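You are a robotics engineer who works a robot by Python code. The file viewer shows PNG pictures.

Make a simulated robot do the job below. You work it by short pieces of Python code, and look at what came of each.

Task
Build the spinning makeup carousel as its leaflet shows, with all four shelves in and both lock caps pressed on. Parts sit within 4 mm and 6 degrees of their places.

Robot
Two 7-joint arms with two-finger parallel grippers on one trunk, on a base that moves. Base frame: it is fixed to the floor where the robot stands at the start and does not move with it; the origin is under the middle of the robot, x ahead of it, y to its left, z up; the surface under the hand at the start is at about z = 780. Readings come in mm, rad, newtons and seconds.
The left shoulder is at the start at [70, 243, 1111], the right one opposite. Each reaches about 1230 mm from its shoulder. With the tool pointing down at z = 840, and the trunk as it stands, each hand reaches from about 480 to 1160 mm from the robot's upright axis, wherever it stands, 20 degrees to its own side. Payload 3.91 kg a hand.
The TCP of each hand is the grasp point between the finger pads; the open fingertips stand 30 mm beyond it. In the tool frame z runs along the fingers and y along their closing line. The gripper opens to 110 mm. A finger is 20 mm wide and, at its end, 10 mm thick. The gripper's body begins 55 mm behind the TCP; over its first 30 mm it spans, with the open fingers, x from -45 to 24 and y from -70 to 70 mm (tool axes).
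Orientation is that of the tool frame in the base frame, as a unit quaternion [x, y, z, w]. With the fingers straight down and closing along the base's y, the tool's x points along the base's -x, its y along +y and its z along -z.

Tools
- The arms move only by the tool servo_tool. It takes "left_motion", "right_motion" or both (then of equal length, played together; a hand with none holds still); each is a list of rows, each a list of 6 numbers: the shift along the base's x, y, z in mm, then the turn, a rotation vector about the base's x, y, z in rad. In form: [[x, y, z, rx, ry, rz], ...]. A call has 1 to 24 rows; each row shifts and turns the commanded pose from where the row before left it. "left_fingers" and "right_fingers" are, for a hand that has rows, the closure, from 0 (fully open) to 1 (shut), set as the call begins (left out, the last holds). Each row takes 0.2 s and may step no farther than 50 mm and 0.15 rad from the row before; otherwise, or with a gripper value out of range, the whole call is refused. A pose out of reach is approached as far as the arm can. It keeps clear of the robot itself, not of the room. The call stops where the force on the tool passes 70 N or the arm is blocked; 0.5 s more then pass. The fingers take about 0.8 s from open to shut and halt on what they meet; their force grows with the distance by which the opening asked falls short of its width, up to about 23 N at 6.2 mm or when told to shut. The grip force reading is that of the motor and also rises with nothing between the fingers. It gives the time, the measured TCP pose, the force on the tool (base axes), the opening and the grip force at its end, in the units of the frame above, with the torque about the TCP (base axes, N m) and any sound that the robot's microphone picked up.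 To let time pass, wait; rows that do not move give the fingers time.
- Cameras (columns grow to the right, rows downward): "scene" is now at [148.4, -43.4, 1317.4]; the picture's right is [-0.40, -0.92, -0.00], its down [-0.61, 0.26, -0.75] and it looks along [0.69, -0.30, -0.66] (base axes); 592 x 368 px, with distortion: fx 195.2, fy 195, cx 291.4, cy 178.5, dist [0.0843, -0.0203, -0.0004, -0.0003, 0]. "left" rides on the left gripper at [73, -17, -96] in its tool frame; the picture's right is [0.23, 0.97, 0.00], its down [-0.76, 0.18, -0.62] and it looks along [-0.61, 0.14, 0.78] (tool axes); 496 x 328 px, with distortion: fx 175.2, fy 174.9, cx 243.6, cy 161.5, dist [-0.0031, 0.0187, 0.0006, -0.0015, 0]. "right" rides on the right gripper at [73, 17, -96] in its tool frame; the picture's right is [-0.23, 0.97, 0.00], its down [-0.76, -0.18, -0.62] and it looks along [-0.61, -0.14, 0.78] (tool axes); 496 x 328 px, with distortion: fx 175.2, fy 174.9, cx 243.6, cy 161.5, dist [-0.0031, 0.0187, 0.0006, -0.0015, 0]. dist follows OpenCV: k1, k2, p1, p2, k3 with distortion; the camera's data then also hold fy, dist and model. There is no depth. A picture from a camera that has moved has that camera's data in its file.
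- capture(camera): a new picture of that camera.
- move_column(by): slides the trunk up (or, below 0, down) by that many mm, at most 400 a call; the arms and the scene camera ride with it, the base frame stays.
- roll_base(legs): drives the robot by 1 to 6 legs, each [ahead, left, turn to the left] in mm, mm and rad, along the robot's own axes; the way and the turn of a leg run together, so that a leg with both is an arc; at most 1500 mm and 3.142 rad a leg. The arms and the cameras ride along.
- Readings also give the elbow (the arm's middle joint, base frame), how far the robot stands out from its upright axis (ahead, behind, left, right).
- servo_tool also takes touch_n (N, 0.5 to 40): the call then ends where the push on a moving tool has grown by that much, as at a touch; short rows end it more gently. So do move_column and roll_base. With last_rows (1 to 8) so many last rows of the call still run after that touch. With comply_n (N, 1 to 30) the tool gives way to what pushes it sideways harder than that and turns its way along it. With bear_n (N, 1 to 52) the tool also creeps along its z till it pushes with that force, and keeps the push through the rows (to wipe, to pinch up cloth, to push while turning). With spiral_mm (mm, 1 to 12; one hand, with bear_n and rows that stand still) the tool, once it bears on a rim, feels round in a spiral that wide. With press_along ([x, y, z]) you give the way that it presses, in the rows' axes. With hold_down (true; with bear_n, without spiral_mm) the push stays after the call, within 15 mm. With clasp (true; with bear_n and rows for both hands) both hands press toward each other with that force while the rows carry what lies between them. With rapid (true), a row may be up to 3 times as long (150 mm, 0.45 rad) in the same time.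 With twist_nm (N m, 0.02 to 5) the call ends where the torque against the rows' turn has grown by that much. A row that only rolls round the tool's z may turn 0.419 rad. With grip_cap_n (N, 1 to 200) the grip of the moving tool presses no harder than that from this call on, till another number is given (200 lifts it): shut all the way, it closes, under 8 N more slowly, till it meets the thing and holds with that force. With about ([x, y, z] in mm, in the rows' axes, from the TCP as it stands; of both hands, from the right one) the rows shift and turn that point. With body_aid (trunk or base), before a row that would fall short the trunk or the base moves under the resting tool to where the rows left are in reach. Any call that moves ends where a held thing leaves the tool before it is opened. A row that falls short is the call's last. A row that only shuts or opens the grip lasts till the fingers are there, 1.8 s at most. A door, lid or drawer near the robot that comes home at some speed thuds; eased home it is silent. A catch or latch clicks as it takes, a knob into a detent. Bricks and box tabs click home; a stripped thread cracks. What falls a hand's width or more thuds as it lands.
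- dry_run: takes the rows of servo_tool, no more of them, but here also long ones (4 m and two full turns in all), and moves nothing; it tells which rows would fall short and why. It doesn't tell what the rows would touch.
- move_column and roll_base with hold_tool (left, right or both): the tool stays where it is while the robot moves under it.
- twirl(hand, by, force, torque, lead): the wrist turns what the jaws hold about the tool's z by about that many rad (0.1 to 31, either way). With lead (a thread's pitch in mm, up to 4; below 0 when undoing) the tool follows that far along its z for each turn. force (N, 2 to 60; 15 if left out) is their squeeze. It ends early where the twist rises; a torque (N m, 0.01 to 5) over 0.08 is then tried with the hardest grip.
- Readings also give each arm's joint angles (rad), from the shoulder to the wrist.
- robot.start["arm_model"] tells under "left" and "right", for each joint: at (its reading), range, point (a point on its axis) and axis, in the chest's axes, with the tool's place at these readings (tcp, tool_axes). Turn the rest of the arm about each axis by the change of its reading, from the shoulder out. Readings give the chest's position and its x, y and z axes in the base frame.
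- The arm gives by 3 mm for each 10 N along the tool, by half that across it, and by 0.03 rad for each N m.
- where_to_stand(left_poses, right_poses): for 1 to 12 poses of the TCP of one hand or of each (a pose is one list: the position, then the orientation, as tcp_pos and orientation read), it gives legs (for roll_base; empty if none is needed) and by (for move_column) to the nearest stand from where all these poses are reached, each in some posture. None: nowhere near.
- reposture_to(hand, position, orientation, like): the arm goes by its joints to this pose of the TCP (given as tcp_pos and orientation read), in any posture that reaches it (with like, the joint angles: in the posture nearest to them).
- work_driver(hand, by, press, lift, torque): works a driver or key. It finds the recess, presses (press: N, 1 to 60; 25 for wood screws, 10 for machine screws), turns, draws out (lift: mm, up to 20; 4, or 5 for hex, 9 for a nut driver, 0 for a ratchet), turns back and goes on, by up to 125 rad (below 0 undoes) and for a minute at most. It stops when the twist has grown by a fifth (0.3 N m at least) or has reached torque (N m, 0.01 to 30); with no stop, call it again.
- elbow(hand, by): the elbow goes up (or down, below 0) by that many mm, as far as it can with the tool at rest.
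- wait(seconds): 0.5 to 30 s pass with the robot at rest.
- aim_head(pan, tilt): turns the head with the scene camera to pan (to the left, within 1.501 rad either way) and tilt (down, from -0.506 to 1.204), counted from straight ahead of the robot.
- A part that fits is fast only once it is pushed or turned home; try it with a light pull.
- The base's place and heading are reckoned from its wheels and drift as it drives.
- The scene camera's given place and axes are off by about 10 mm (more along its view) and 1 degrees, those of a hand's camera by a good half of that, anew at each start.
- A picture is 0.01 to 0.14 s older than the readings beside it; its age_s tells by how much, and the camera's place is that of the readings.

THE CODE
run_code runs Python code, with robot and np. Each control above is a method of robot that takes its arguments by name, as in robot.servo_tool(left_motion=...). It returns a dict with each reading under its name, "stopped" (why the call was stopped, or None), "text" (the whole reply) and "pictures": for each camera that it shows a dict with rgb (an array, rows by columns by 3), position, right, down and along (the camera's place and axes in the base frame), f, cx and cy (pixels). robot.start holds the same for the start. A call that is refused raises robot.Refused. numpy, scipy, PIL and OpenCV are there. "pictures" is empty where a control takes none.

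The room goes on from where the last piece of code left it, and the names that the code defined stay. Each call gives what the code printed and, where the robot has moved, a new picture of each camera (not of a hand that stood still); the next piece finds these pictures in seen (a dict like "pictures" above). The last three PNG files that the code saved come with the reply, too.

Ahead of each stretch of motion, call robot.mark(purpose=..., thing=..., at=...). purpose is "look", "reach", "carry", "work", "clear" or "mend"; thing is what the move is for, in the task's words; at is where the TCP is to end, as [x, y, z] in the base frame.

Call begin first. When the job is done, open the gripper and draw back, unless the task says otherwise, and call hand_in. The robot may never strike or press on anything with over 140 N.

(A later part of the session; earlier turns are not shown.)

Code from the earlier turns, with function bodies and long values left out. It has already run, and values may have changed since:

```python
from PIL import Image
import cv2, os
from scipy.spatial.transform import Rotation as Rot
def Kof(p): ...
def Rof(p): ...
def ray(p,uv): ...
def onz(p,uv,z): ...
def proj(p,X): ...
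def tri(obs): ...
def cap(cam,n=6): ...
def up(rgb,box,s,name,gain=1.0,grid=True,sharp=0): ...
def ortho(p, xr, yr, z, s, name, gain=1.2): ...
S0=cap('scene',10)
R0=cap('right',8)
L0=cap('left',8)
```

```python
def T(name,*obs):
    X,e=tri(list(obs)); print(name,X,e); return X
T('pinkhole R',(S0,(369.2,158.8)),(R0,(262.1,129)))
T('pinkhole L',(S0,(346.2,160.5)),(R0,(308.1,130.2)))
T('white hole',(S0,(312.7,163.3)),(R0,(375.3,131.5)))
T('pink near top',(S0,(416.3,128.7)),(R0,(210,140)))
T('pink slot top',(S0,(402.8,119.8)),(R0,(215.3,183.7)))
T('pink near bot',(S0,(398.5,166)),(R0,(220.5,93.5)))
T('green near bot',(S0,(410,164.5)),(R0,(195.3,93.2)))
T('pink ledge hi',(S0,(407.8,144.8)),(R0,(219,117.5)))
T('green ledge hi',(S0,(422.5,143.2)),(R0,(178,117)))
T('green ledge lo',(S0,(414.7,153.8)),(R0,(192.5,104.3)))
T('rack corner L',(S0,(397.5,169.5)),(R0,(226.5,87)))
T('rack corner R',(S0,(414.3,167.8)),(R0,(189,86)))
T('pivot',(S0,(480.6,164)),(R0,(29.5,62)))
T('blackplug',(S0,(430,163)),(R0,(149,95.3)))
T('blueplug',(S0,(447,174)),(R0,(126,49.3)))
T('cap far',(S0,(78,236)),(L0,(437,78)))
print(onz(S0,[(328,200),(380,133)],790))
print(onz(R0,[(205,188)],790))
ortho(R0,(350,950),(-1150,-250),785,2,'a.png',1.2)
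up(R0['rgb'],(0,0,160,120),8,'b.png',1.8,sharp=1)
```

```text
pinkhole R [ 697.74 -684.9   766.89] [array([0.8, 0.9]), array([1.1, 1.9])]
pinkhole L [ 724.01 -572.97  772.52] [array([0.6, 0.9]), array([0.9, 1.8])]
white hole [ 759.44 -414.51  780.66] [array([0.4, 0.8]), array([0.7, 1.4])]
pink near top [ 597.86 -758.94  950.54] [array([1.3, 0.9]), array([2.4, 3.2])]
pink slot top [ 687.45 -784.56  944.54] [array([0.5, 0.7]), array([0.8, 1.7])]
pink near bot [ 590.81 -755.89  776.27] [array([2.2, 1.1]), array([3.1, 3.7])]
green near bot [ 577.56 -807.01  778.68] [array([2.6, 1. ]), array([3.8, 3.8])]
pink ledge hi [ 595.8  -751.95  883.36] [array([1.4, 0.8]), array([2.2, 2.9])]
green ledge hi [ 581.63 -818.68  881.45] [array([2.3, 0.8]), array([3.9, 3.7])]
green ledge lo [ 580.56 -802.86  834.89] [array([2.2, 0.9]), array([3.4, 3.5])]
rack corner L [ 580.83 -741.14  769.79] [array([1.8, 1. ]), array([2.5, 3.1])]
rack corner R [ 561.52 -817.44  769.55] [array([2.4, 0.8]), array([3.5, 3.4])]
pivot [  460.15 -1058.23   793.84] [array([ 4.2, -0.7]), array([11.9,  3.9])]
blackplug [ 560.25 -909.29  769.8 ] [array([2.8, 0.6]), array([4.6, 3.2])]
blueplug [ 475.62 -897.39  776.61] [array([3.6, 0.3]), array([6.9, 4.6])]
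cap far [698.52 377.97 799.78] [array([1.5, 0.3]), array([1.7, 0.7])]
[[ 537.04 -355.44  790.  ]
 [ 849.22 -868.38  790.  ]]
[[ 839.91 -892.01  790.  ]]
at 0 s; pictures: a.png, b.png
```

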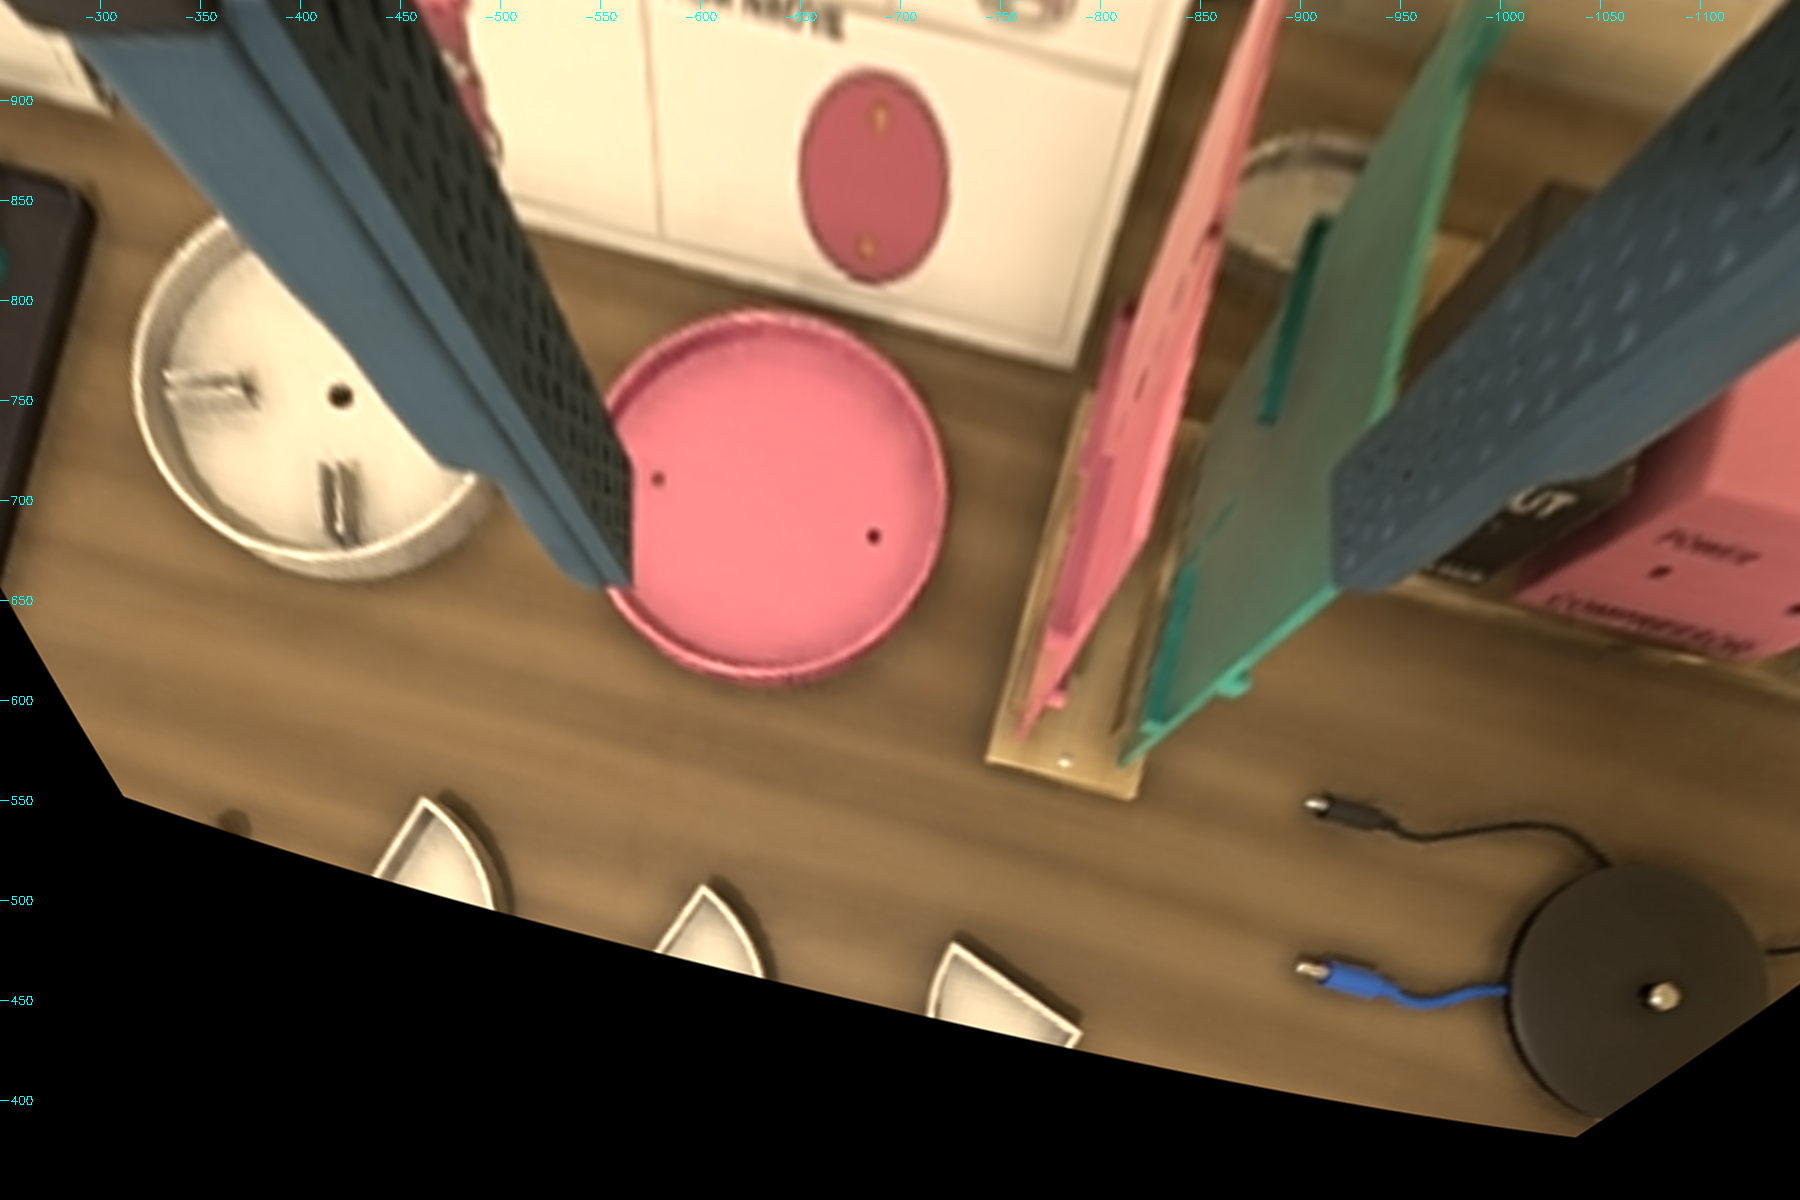

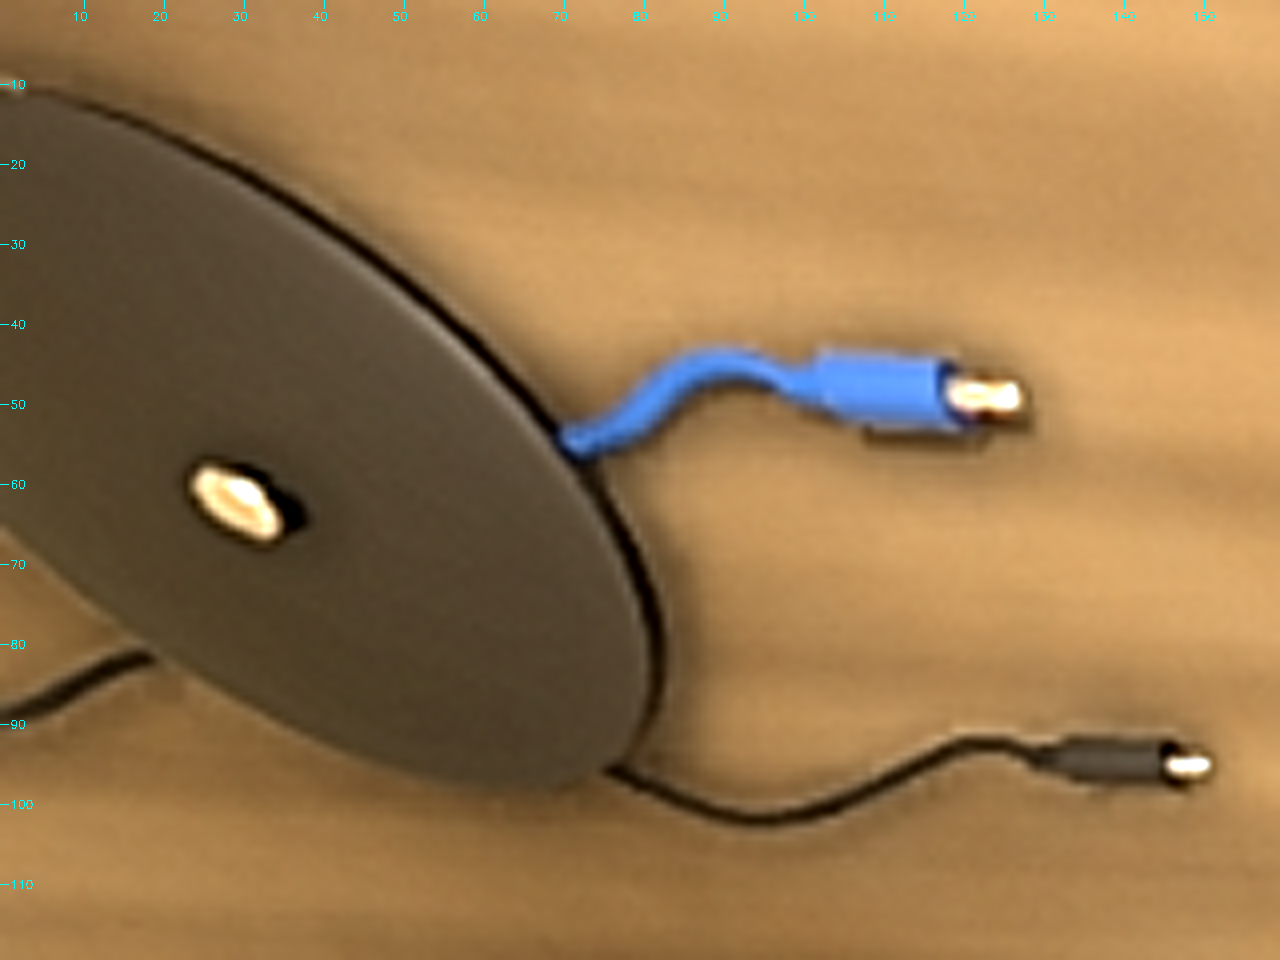

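```python
st=robot.capture(camera='right')
print({k:v for k,v in st.items() if k not in('pictures','text')})
def pose(r,h): return np.array(r[h+'_tcp_pos'],float),Rot.from_quat(r[h+'_orientation']).as_matrix()
def mark_img(rgb,box,s,name,pts=(),lines=(),gain=1.2,sharp=1,col=(0,255,0)):
    a=up(rgb,box,s,name,gain,True,sharp)
    f=lambda u:(int(round(((u[0]-box[0]+.5)*s-.5)*16)),int(round(((u[1]-box[1]+.5)*s-.5)*16)))
    for u in pts:
        if np.all(np.abs(u)<3000): cv2.circle(a,f(u),40,col,1,cv2.LINE_AA,4)
    for L in lines:
        for u,v in zip(L[:-1],L[1:]):
            if np.all(np.abs(u)<3000) and np.all(np.abs(v)<3000): cv2.line(a,f(u),f(v),col,1,cv2.LINE_AA,4)
    Image.fromarray(a).save(name); return a
for h,p,n in(('right',R0,'a.png'),('left',L0,'b.png')):
    t,R=pose(robot.start,h)
    print(h,R.T@(p['position']-t),(Rof(p)@R).round(4).tolist())
    ls=[]
    for sy in(1,-1):
        ls.append(proj(p,np.array([[10,sy*55,-55],[10,sy*55,30],[-10,sy*55,30],[-10,sy*55,-55]])@R.T+t))
        ls.append(proj(p,np.array([[10,sy*55,30],[10,sy*65,30]])@R.T+t))
    ls.append(proj(p,np.array([[24,-70,-85],[24,-70,-55],[24,70,-55],[24,70,-85]])@R.T+t))
    mark_img(p['rgb'],(0,80,496,328),3.6,n,lines=ls)
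up(S0['rgb'],(140,0,250,125),9,'c.png',1.8,sharp=1.5)
qd=[0,1,0,0]
print(robot.where_to_stand(right_poses=[[455,-1070,815]+qd,[840,-890,815]+qd,[840,-890,1050]+qd,[660,-410,1200]+qd,[660,-410,815]+qd,[430,-740,815]+qd,[535,-360,815]+qd],left_poses=[[752,-332,820]+qd,[700,380,815]+qd,[660,-410,1020]+qd]))
```

```text
{'stopped': None, 'taken': ''}
right [ 70.13  14.96 -95.5 ] [[-0.2263, 0.9741, -0.0017], [-0.762, -0.1781, -0.6227], [-0.6069, -0.1396, 0.7825]]
left [ 73.63 -17.16 -96.19] [[0.2255, 0.9743, -0.0003], [-0.7624, 0.1763, -0.6227], [-0.6066, 0.1407, 0.7825]]
{'stopped': None, 'text': 'legs: [[75.0, -225.0, 0.0]]\nby: 0.0', 'legs': [[75.0, -225.0, 0.0]], 'by': 0.0, 'pictures': {}}
at 0 s; pictures: scene, a.png, b.png, c.png
```

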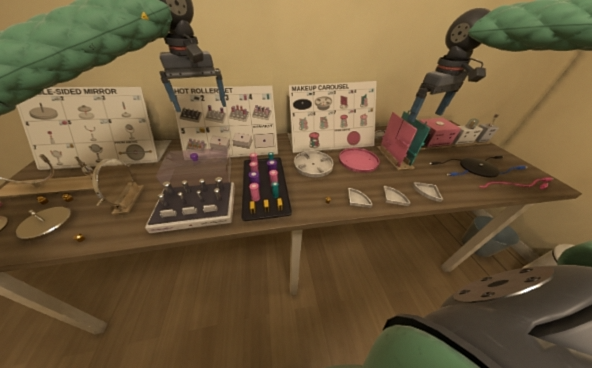

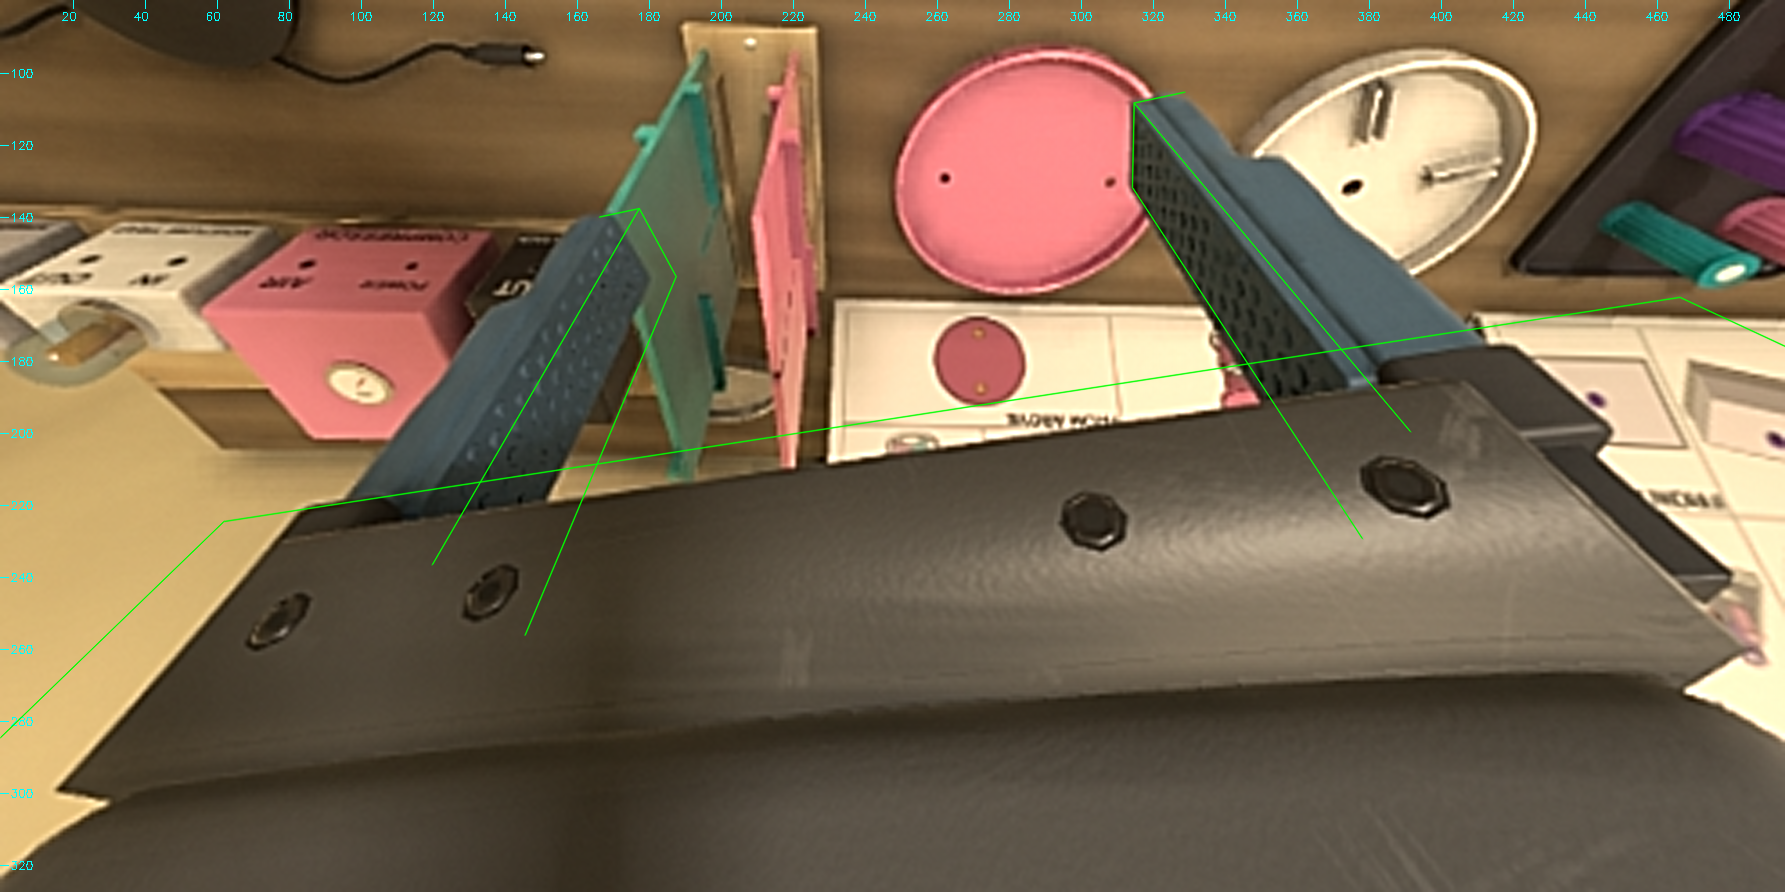

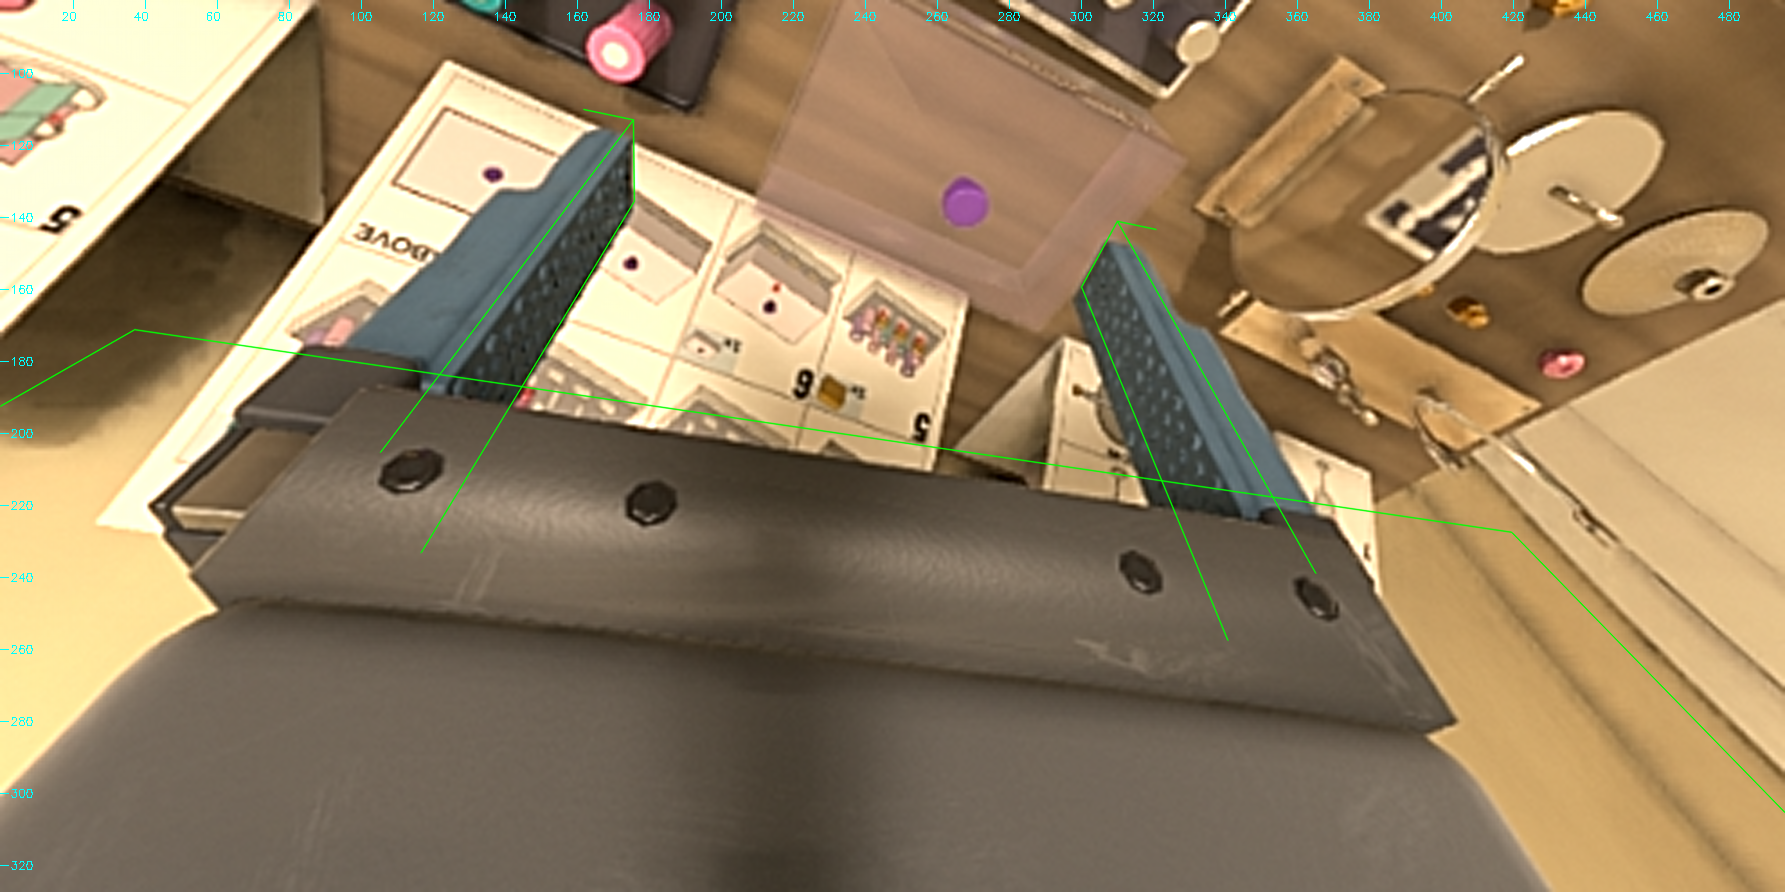

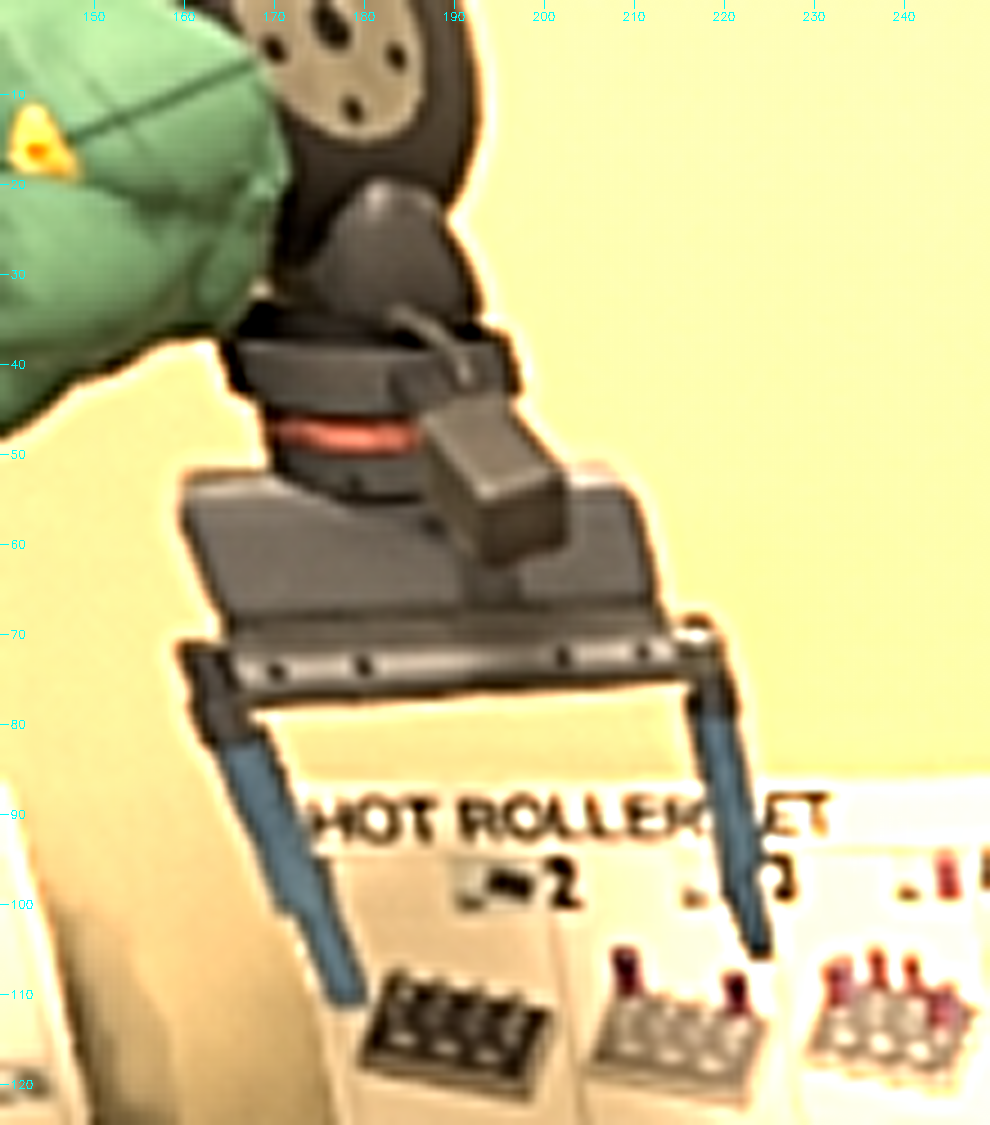

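```python
from scipy.optimize import least_squares
AM=robot.start['arm_model']
def fk(h,q,full=False):
    m=AM[h]; R=np.eye(3); t=np.zeros(3); pts=[]
    for i in range(7):
        a=np.array(m['axis'][i]); a=a/np.linalg.norm(a); p=np.array(m['point'][i])
        pts.append(R@p+t)
        th=q[i]-m['at'][i]; Kx=np.array([[0,-a[2],a[1]],[a[2],0,-a[0]],[-a[1],a[0],0]])
        Ri=np.eye(3)+np.sin(th)*Kx+(1-np.cos(th))*Kx@Kx
        t=t+R@(p-Ri@p); R=R@Ri
    X=R@np.array(m['tcp'])+t; RR=R@np.array(m['tool_axes']).T
    return (X,RR,pts) if full else (X,RR)
RD=np.diag([-1.,1,-1])
def Rz(d): return Rot.from_euler('z',d,degrees=True).as_matrix()
def Rax(ax,d): ax=np.array(ax,float); return Rot.from_rotvec(ax/np.linalg.norm(ax)*np.radians(d)).as_matrix()
def down(yaw): return Rz(yaw)@RD
def ik(h,X,R,q0,chest):
    cp,cR=chest
    Xc=cR.T@(np.array(X,float)-cp); Rc=cR.T@R
    lo,hi=np.array(AM[h]['range']).T
    def f(q):
        x,r=fk(h,q); return np.r_[(x-Xc),300*Rot.from_matrix(r@Rc.T).as_rotvec(),1.5*(q-q0)]
    s=least_squares(f,np.clip(q0,lo+.06,hi-.06),bounds=(lo+.05,hi-.05),max_nfev=60)
    return s.x,np.linalg.norm(s.fun[:6])
def chest_at(x,y,hd,dz=0): return (np.array([x,y,dz])+Rz(hd)@np.array([11,-7.6,1109.2]),Rz(hd)@np.array(robot.start['chest axes']).T)
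tests=[('right','base',(455,-1070,815),-40),('right','shelf4',(840,-890,815),-13),('right','shelf4 hi',(840,-890,1060),-13),('right','panel',(680,-780,950),-13),('right','build hi',(660,-410,1150),-13),('right','build',(660,-410,815),-13),('right','shelf3',(430,-720,815),0),('right','shelf1',(490,-490,815),0),('right','cap',(535,-360,815),0),
('left','tray',(752,-332,820),0),('left','build',(660,-322,830),0),('left','cap',(700,380,815),0),('left','top',(660,-460,1030),0)]
for b in[(0,0,0),(0,-150,0),(0,-225,0),(0,-200,-13)]:
    print(b)
    for h,n,X,yw in tests:
        q,e=ik(h,X,down(yw),np.array(robot.start[h+'_joint angles']),chest_at(*b)); print('  ',h,n,q,round(e,1))
for n,X in[('base',(455,-1070,815)),('s4',(840,-890,815)),('s4hi',(840,-890,1060))]:
    print(n,robot.where_to_stand(right_poses=[list(X)+qd])['text'])
for X in[(752,-332,820),(700,380,815),(660,-410,1020)]:
    print(X,robot.where_to_stand(left_poses=[list(X)+qd])['text'])
```

```text
(0, 0, 0)
   right base [ 0.16  1.75 -0.71  1.14  1.99 -1.17  0.1 ] 0.0
   right shelf4 [ 1.17  0.96 -0.88  0.66  1.15 -1.61 -0.16] 0.0
   right shelf4 hi [-1.01  2.34  0.26  0.63  2.51 -1.44 -0.28] 0.1
   right panel [ 0.76  1.34 -0.52  1.51  1.39 -1.81  0.28] 0.0
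   right build hi [-0.27  2.47  0.21  1.93  2.36 -1.17  0.65] 0.0
   right build [ 0.7   1.08 -0.7   2.01  1.25 -1.77  0.96] 0.0
   right shelf3 [ 0.27  2.02 -0.88  2.05  1.75 -0.88  0.16] 0.0
   right shelf1 [ 0.17  1.61 -0.44  2.3   1.42 -1.34  0.73] 0.0
   right cap [ 0.54  1.18 -0.65  2.31  1.28 -1.74  0.94] 0.0
   left tray [ 1.39 -0.11 -1.52  1.23 -1.76  1.57 -1.81] 0.0
   left build [ 1.37 -0.05 -1.52  1.48 -1.77  1.61 -1.62] 0.0
   left cap [ 1.31  1.13 -1.45  1.94 -1.72  1.5  -2.34] 0.0
   left top [ 1.62 -0.34 -1.4   1.12 -1.6   1.73 -1.68] 0.0
(0, -150, 0)
   right base [ 0.21  1.92 -0.86  1.59  1.98 -0.98  0.4 ] 0.0
   right shelf4 [ 0.99  1.02 -0.79  1.13  1.19 -1.68  0.2 ] 0.0
   right shelf4 hi [-0.77  2.35  0.22  1.11  2.4  -1.29  0.04] 0.0
   right panel [-0.45  2.16  0.06  1.76  2.06 -1.07  0.44] 0.0
   right build hi [-0.42  2.52  0.52  1.99  2.34 -1.18  0.94] 0.0
   right build [-0.92  2.52  0.47  2.07  1.82 -0.78  1.27] 0.0
   right shelf3 [ 0.23  1.94 -0.73  2.3   1.54 -0.98  0.56] 0.0
   right shelf1 [ 0.49  1.2  -0.64  2.41  1.27 -1.74  1.02] 0.0
   right cap [ 0.72  0.87 -0.84  2.34  1.19 -1.92  1.21] 0.0
   left tray [ 1.37  0.17 -1.5   1.52 -1.77  1.6  -1.8 ] 0.0
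   left build [ 1.35  0.22 -1.49  1.75 -1.78  1.64 -1.63] 0.0
   left cap [ 1.32  1.29 -1.47  1.81 -1.67  1.45 -2.61] 0.0
   left top [ 1.58 -0.04 -1.38  1.5  -1.57  1.77 -1.6 ] 0.0
(0, -225, 0)
   right base [ 0.21  1.97 -0.85  1.76  1.91 -0.93  0.56] 0.0
   right shelf4 [ 0.96  1.   -0.78  1.27  1.19 -1.71  0.34] 0.0
   right shelf4 hi [-0.72  2.39  0.22  1.25  2.38 -1.24  0.16] 0.0
   right panel [-0.48  2.24  0.1   1.86  2.08 -1.    0.56] 0.0
   right build hi [-0.56  2.52  0.75  1.98  2.27 -1.24  1.12] 0.0
   right build [-1.06  2.52  0.7   2.06  1.73 -0.91  1.43] 0.0
   right shelf3 [ 0.18  1.83 -0.6   2.4   1.44 -1.11  0.76] 0.0
   right shelf1 [ 0.6   1.02 -0.75  2.44  1.22 -1.86  1.16] 0.0
   right cap [-1.1   2.52  0.78  2.32  1.54 -0.96  1.55] 0.0
   left tray [ 1.36  0.3  -1.48  1.63 -1.77  1.6  -1.83] 0.0
   left build [ 1.34  0.36 -1.48  1.86 -1.78  1.64 -1.66] 0.0
   left cap [ 1.33  1.34 -1.48  1.72 -1.65  1.44 -2.75] 0.0
   left top [ 1.57  0.09 -1.36  1.64 -1.56  1.78 -1.59] 0.0
(0, -200, -13)
   right base [ 0.42  1.43 -0.49  1.64  1.44 -1.52  0.61] 0.0
   right shelf4 [-1.1   2.52  0.45  1.27  2.29 -0.91  0.2 ] 56.0
   right shelf4 hi [-1.06  2.52  0.76  1.03  2.18 -1.41  0.18] 0.0
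   right panel [-0.74  2.52  0.31  1.71  2.27 -0.94  0.41] 0.0
   right build hi [-1.1   2.52  1.43  1.88  1.97 -1.57  1.23] 16.0
   right build [-1.1   2.52  0.85  2.07  1.72 -0.9   1.27] 86.1
   right shelf3 [ 0.48  1.29 -0.6   2.28  1.31 -1.66  0.62] 0.0
   right shelf1 [-0.99  2.52  0.64  2.31  1.57 -0.86  1.24] 0.0
   right cap [-1.1   2.52  0.88  2.29  1.6  -0.92  1.3 ] 74.6
   left tray [ 1.33  0.55 -1.45  1.75 -1.77  1.6  -1.73] 0.0
   left build [ 1.31  0.59 -1.44  1.96 -1.77  1.64 -1.56] 0.0
   left cap [ 1.38  1.65 -1.6   1.84 -1.61  1.36 -2.72] 0.0
   left top [ 1.55  0.31 -1.34  1.75 -1.55  1.79 -1.48] 0.0
base legs: [[75.0, -75.0, 0.0]]
by: 0.0
s4 legs: [[150.0, -150.0, 0.0]]
by: 0.0
s4hi legs: [[150.0, -150.0, 0.0]]
by: 0.0
(752, -332, 820) legs: [[75.0, -75.0, 0.0]]
by: 0.0
(700, 380, 815) legs: []
by: 0.0
(660, -410, 1020) legs: [[0.0, -75.0, 0.0]]
by: 0.0
at 0 s; pictures: scene
```

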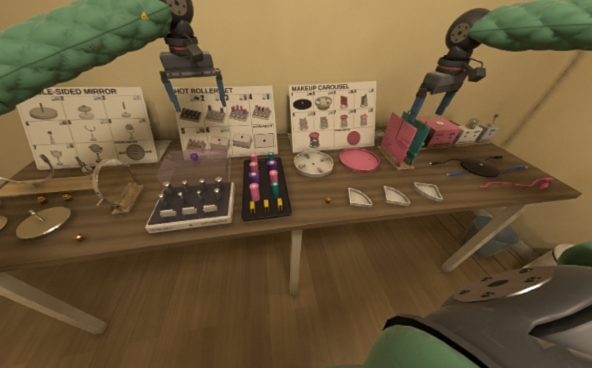

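```python
up(S0['rgb'],(260,170,592,368),5,'a.png',1.8,sharp=1)
print(onz(S0,[(293,293),(445,270),(490,255),(520,240),(530,262),(560,275),(105,330)],0))
print(onz(S0,[(581,193),(490,142),(297,226),(0,268)],778))
print(T('leaflet BL',(S0,(292.7,152.5)),(L0,(88,80.5))))
print(T('leaflet 5',(S0,(293.2,114)),(L0,(17,141))))
```

```text
[[  556.57  -229.59     0.  ]
 [  308.04 -1189.54     0.  ]
 [  268.94 -1556.05     0.  ]
 [  263.57 -1866.8      0.  ]
 [  144.91 -1735.99     0.  ]
 [   27.83 -1802.94     0.  ]
 [  808.41   731.06     0.  ]]
[[  227.13 -1202.37   778.  ]
 [  570.95 -1289.72   778.  ]
 [  487.75  -209.68   778.  ]
 [  687.57   548.5    778.  ]]
leaflet BL [ 877.31 -366.68  785.46] [array([ 0.3, -0.3]), array([ 1.2, -0.1])]
[ 877.31 -366.68  785.46]
leaflet 5 [ 950.63 -399.03  940.41] [array([-0.,  0.]), array([-0.2,  0. ])]
[ 950.63 -399.03  940.41]
at 0 s; pictures: a.png
```

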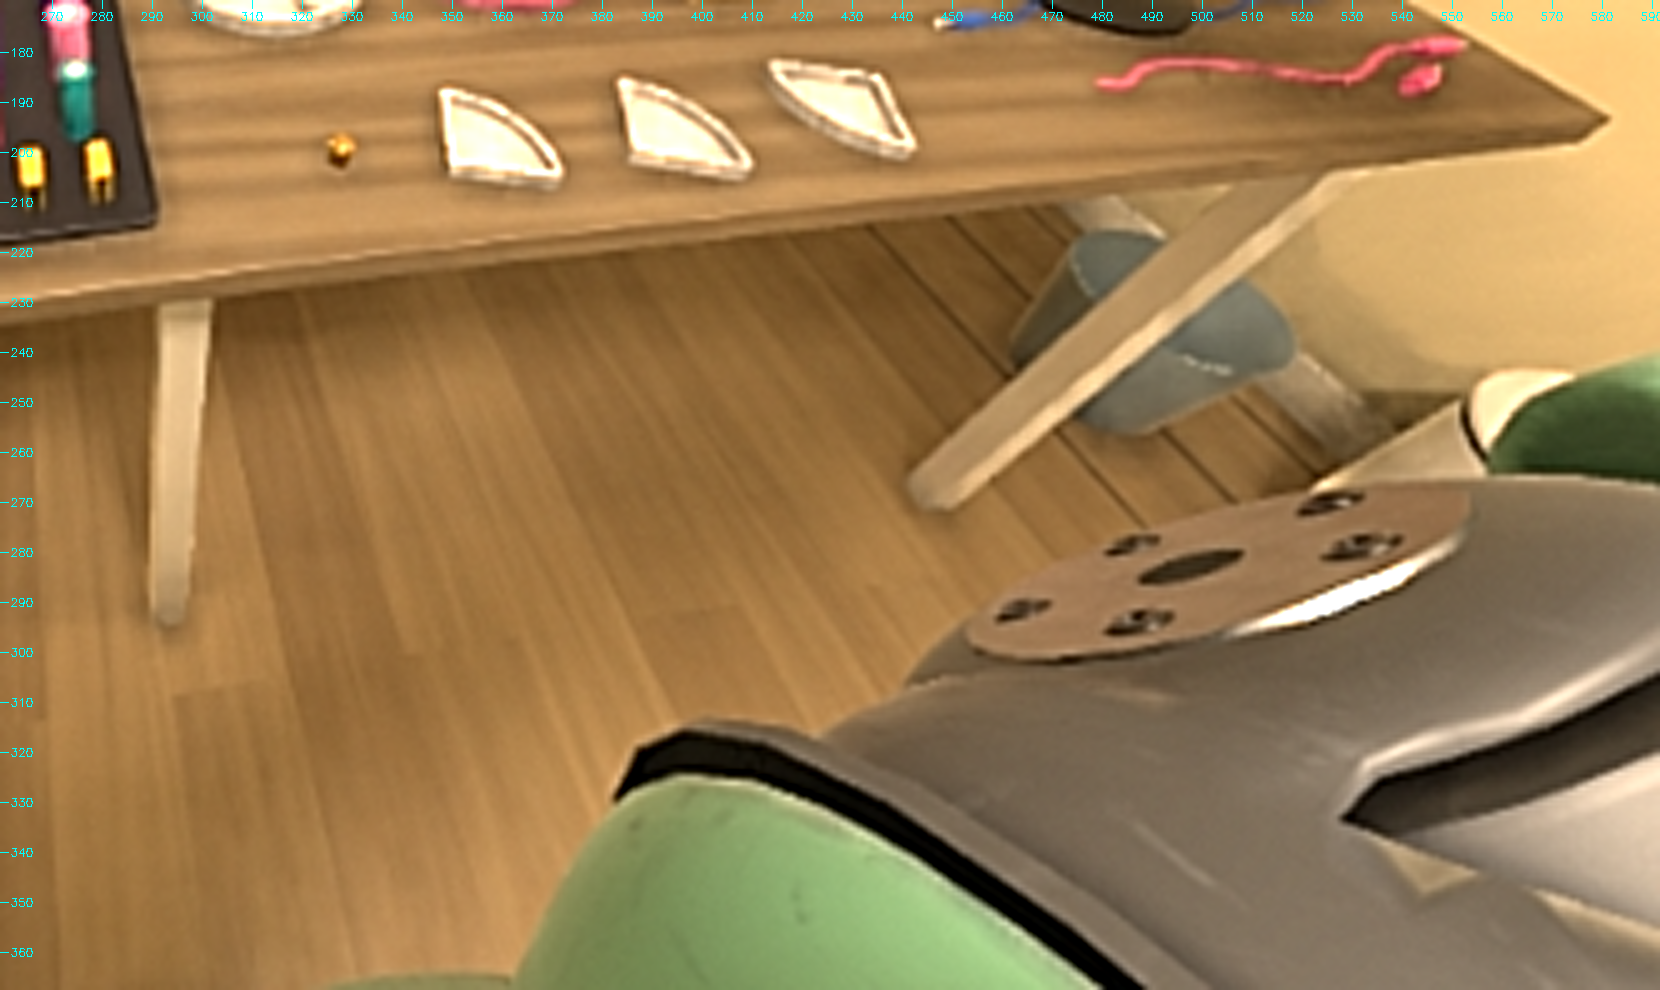

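```python
ST=dict(robot.start); V={}
def keep(name,p,h):
    p=dict(p); p['h']=h
    if h!='scene': p['t'],p['R']=pose(ST,h); p['w']=ST[h+'_gripper_width']
    p['st']={k:v for k,v in ST.items() if k not in('pictures','text','arm_model')}
    V[name]=p; return p
keep('S0',S0,'scene');keep('R0',R0,'right');keep('L0',L0,'left')
def upd(r,show=('left','right')):
    for k,v in r.items():
        if k!='pictures': ST[k]=v
    if r.get('stopped'): print('STOPPED:',r['stopped'])
    ex={k:v for k,v in r.items() if k not in robot.start}
    if ex: print(ex)
    for h in show:
        t,R=pose(ST,h); e=Rot.from_matrix(R@RD.T).as_euler('ZYX',degrees=True)
        print('t',ST['t'],h,t,'ypr',e,'F',ST[h+'_force'],'M',ST[h+'_moment'],'w',ST[h+'_gripper_width'],'g',ST[h+'_grip_force'],'q',np.array(ST[h+'_joint angles']))
    return r
def snap(name,n=6):
    h={'S':'scene','R':'right','L':'left'}[name[0]]
    p=keep(name,cap(h,n),h)
    if h!='scene': print(name,'cam in tool',p['R'].T@(p['position']-p['t']))
    return p
robot.mark(purpose='reach',thing='carousel base and bottom tray',at=[596,-900,1068])
r=upd(robot.roll_base(legs=[[50,-200,0]]))
print(r['text'])
snap('S1');snap('R1');snap('L1')
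up(V['L1']['rgb'],(0,0,300,220),6,'a.png',1.0,sharp=1)
up(V['R1']['rgb'],(60,0,420,220),5,'b.png',1.2,sharp=1)
```

```text
t 2.0 left [ 819.  -232.3 1118.2] ypr [0.11 0.11 0.  ] F [0.2, -0.4, -0.4] M [-0.01, 0.01, -0.02] w 109.9 g 0.0 q [ 1.64  0.38 -1.28  1.63 -1.49  1.88 -1.87]
t 2.0 right [ 595.4 -892.9 1069.9] ypr [-0.11 -0.   -0.11] F [-0.9, -0.4, 0.6] M [0.02, -0.01, 0.01] w 110.0 g 0.1 q [ 0.3   2.   -0.34  1.9   1.95 -1.43  0.17]
t: 2.0
left_tcp_pos: [819.0, -232.3, 1118.2]
left_orientation: [-0.001, 1.0, 0.0, -0.001]
left_force: [0.2, -0.4, -0.4]
left_moment: [-0.01, 0.01, -0.02]
left_gripper_width: 109.9
left_grip_force: 0.0
left_joint angles: [1.641, 0.382, -1.279, 1.627, -1.489, 1.878, -1.873]
left_elbow: [631.3, 212.0, 1157.4]
right_tcp_pos: [595.4, -892.9, 1069.9]
right_orientation: [0.001, 1.0, -0.001, 0.0]
right_force: [-0.9, -0.4, 0.6]
right_moment: [0.02, -0.01, 0.01]
right_gripper_width: 110.0
right_grip_force: 0.1
right_joint angles: [0.3, 1.995, -0.344, 1.897, 1.946, -1.426, 0.166]
right_elbow: [88.9, -935.6, 1322.8]
trunk travel left (down, up): [-556.0, 384.0]
robot x, y, heading: [50.0, -195.5, 0.0]
stands out: [826.0, 270.0, 495.0, 829.0]
chest position: [57.2, -199.2, 1109.7]
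chest axes: [[1.0, 0.0001, -0.0076], [-0.0001, 1.0, 0.0029], [0.0076, -0.0029, 1.0]]
head pan, tilt: [-0.408, 0.714]
R1 cam in tool [ 71.93  14.86 -95.83]
L1 cam in tool [ 73.62 -14.85 -96.25]
at 2 s; pictures: scene, right, left, a.png, b.png
```

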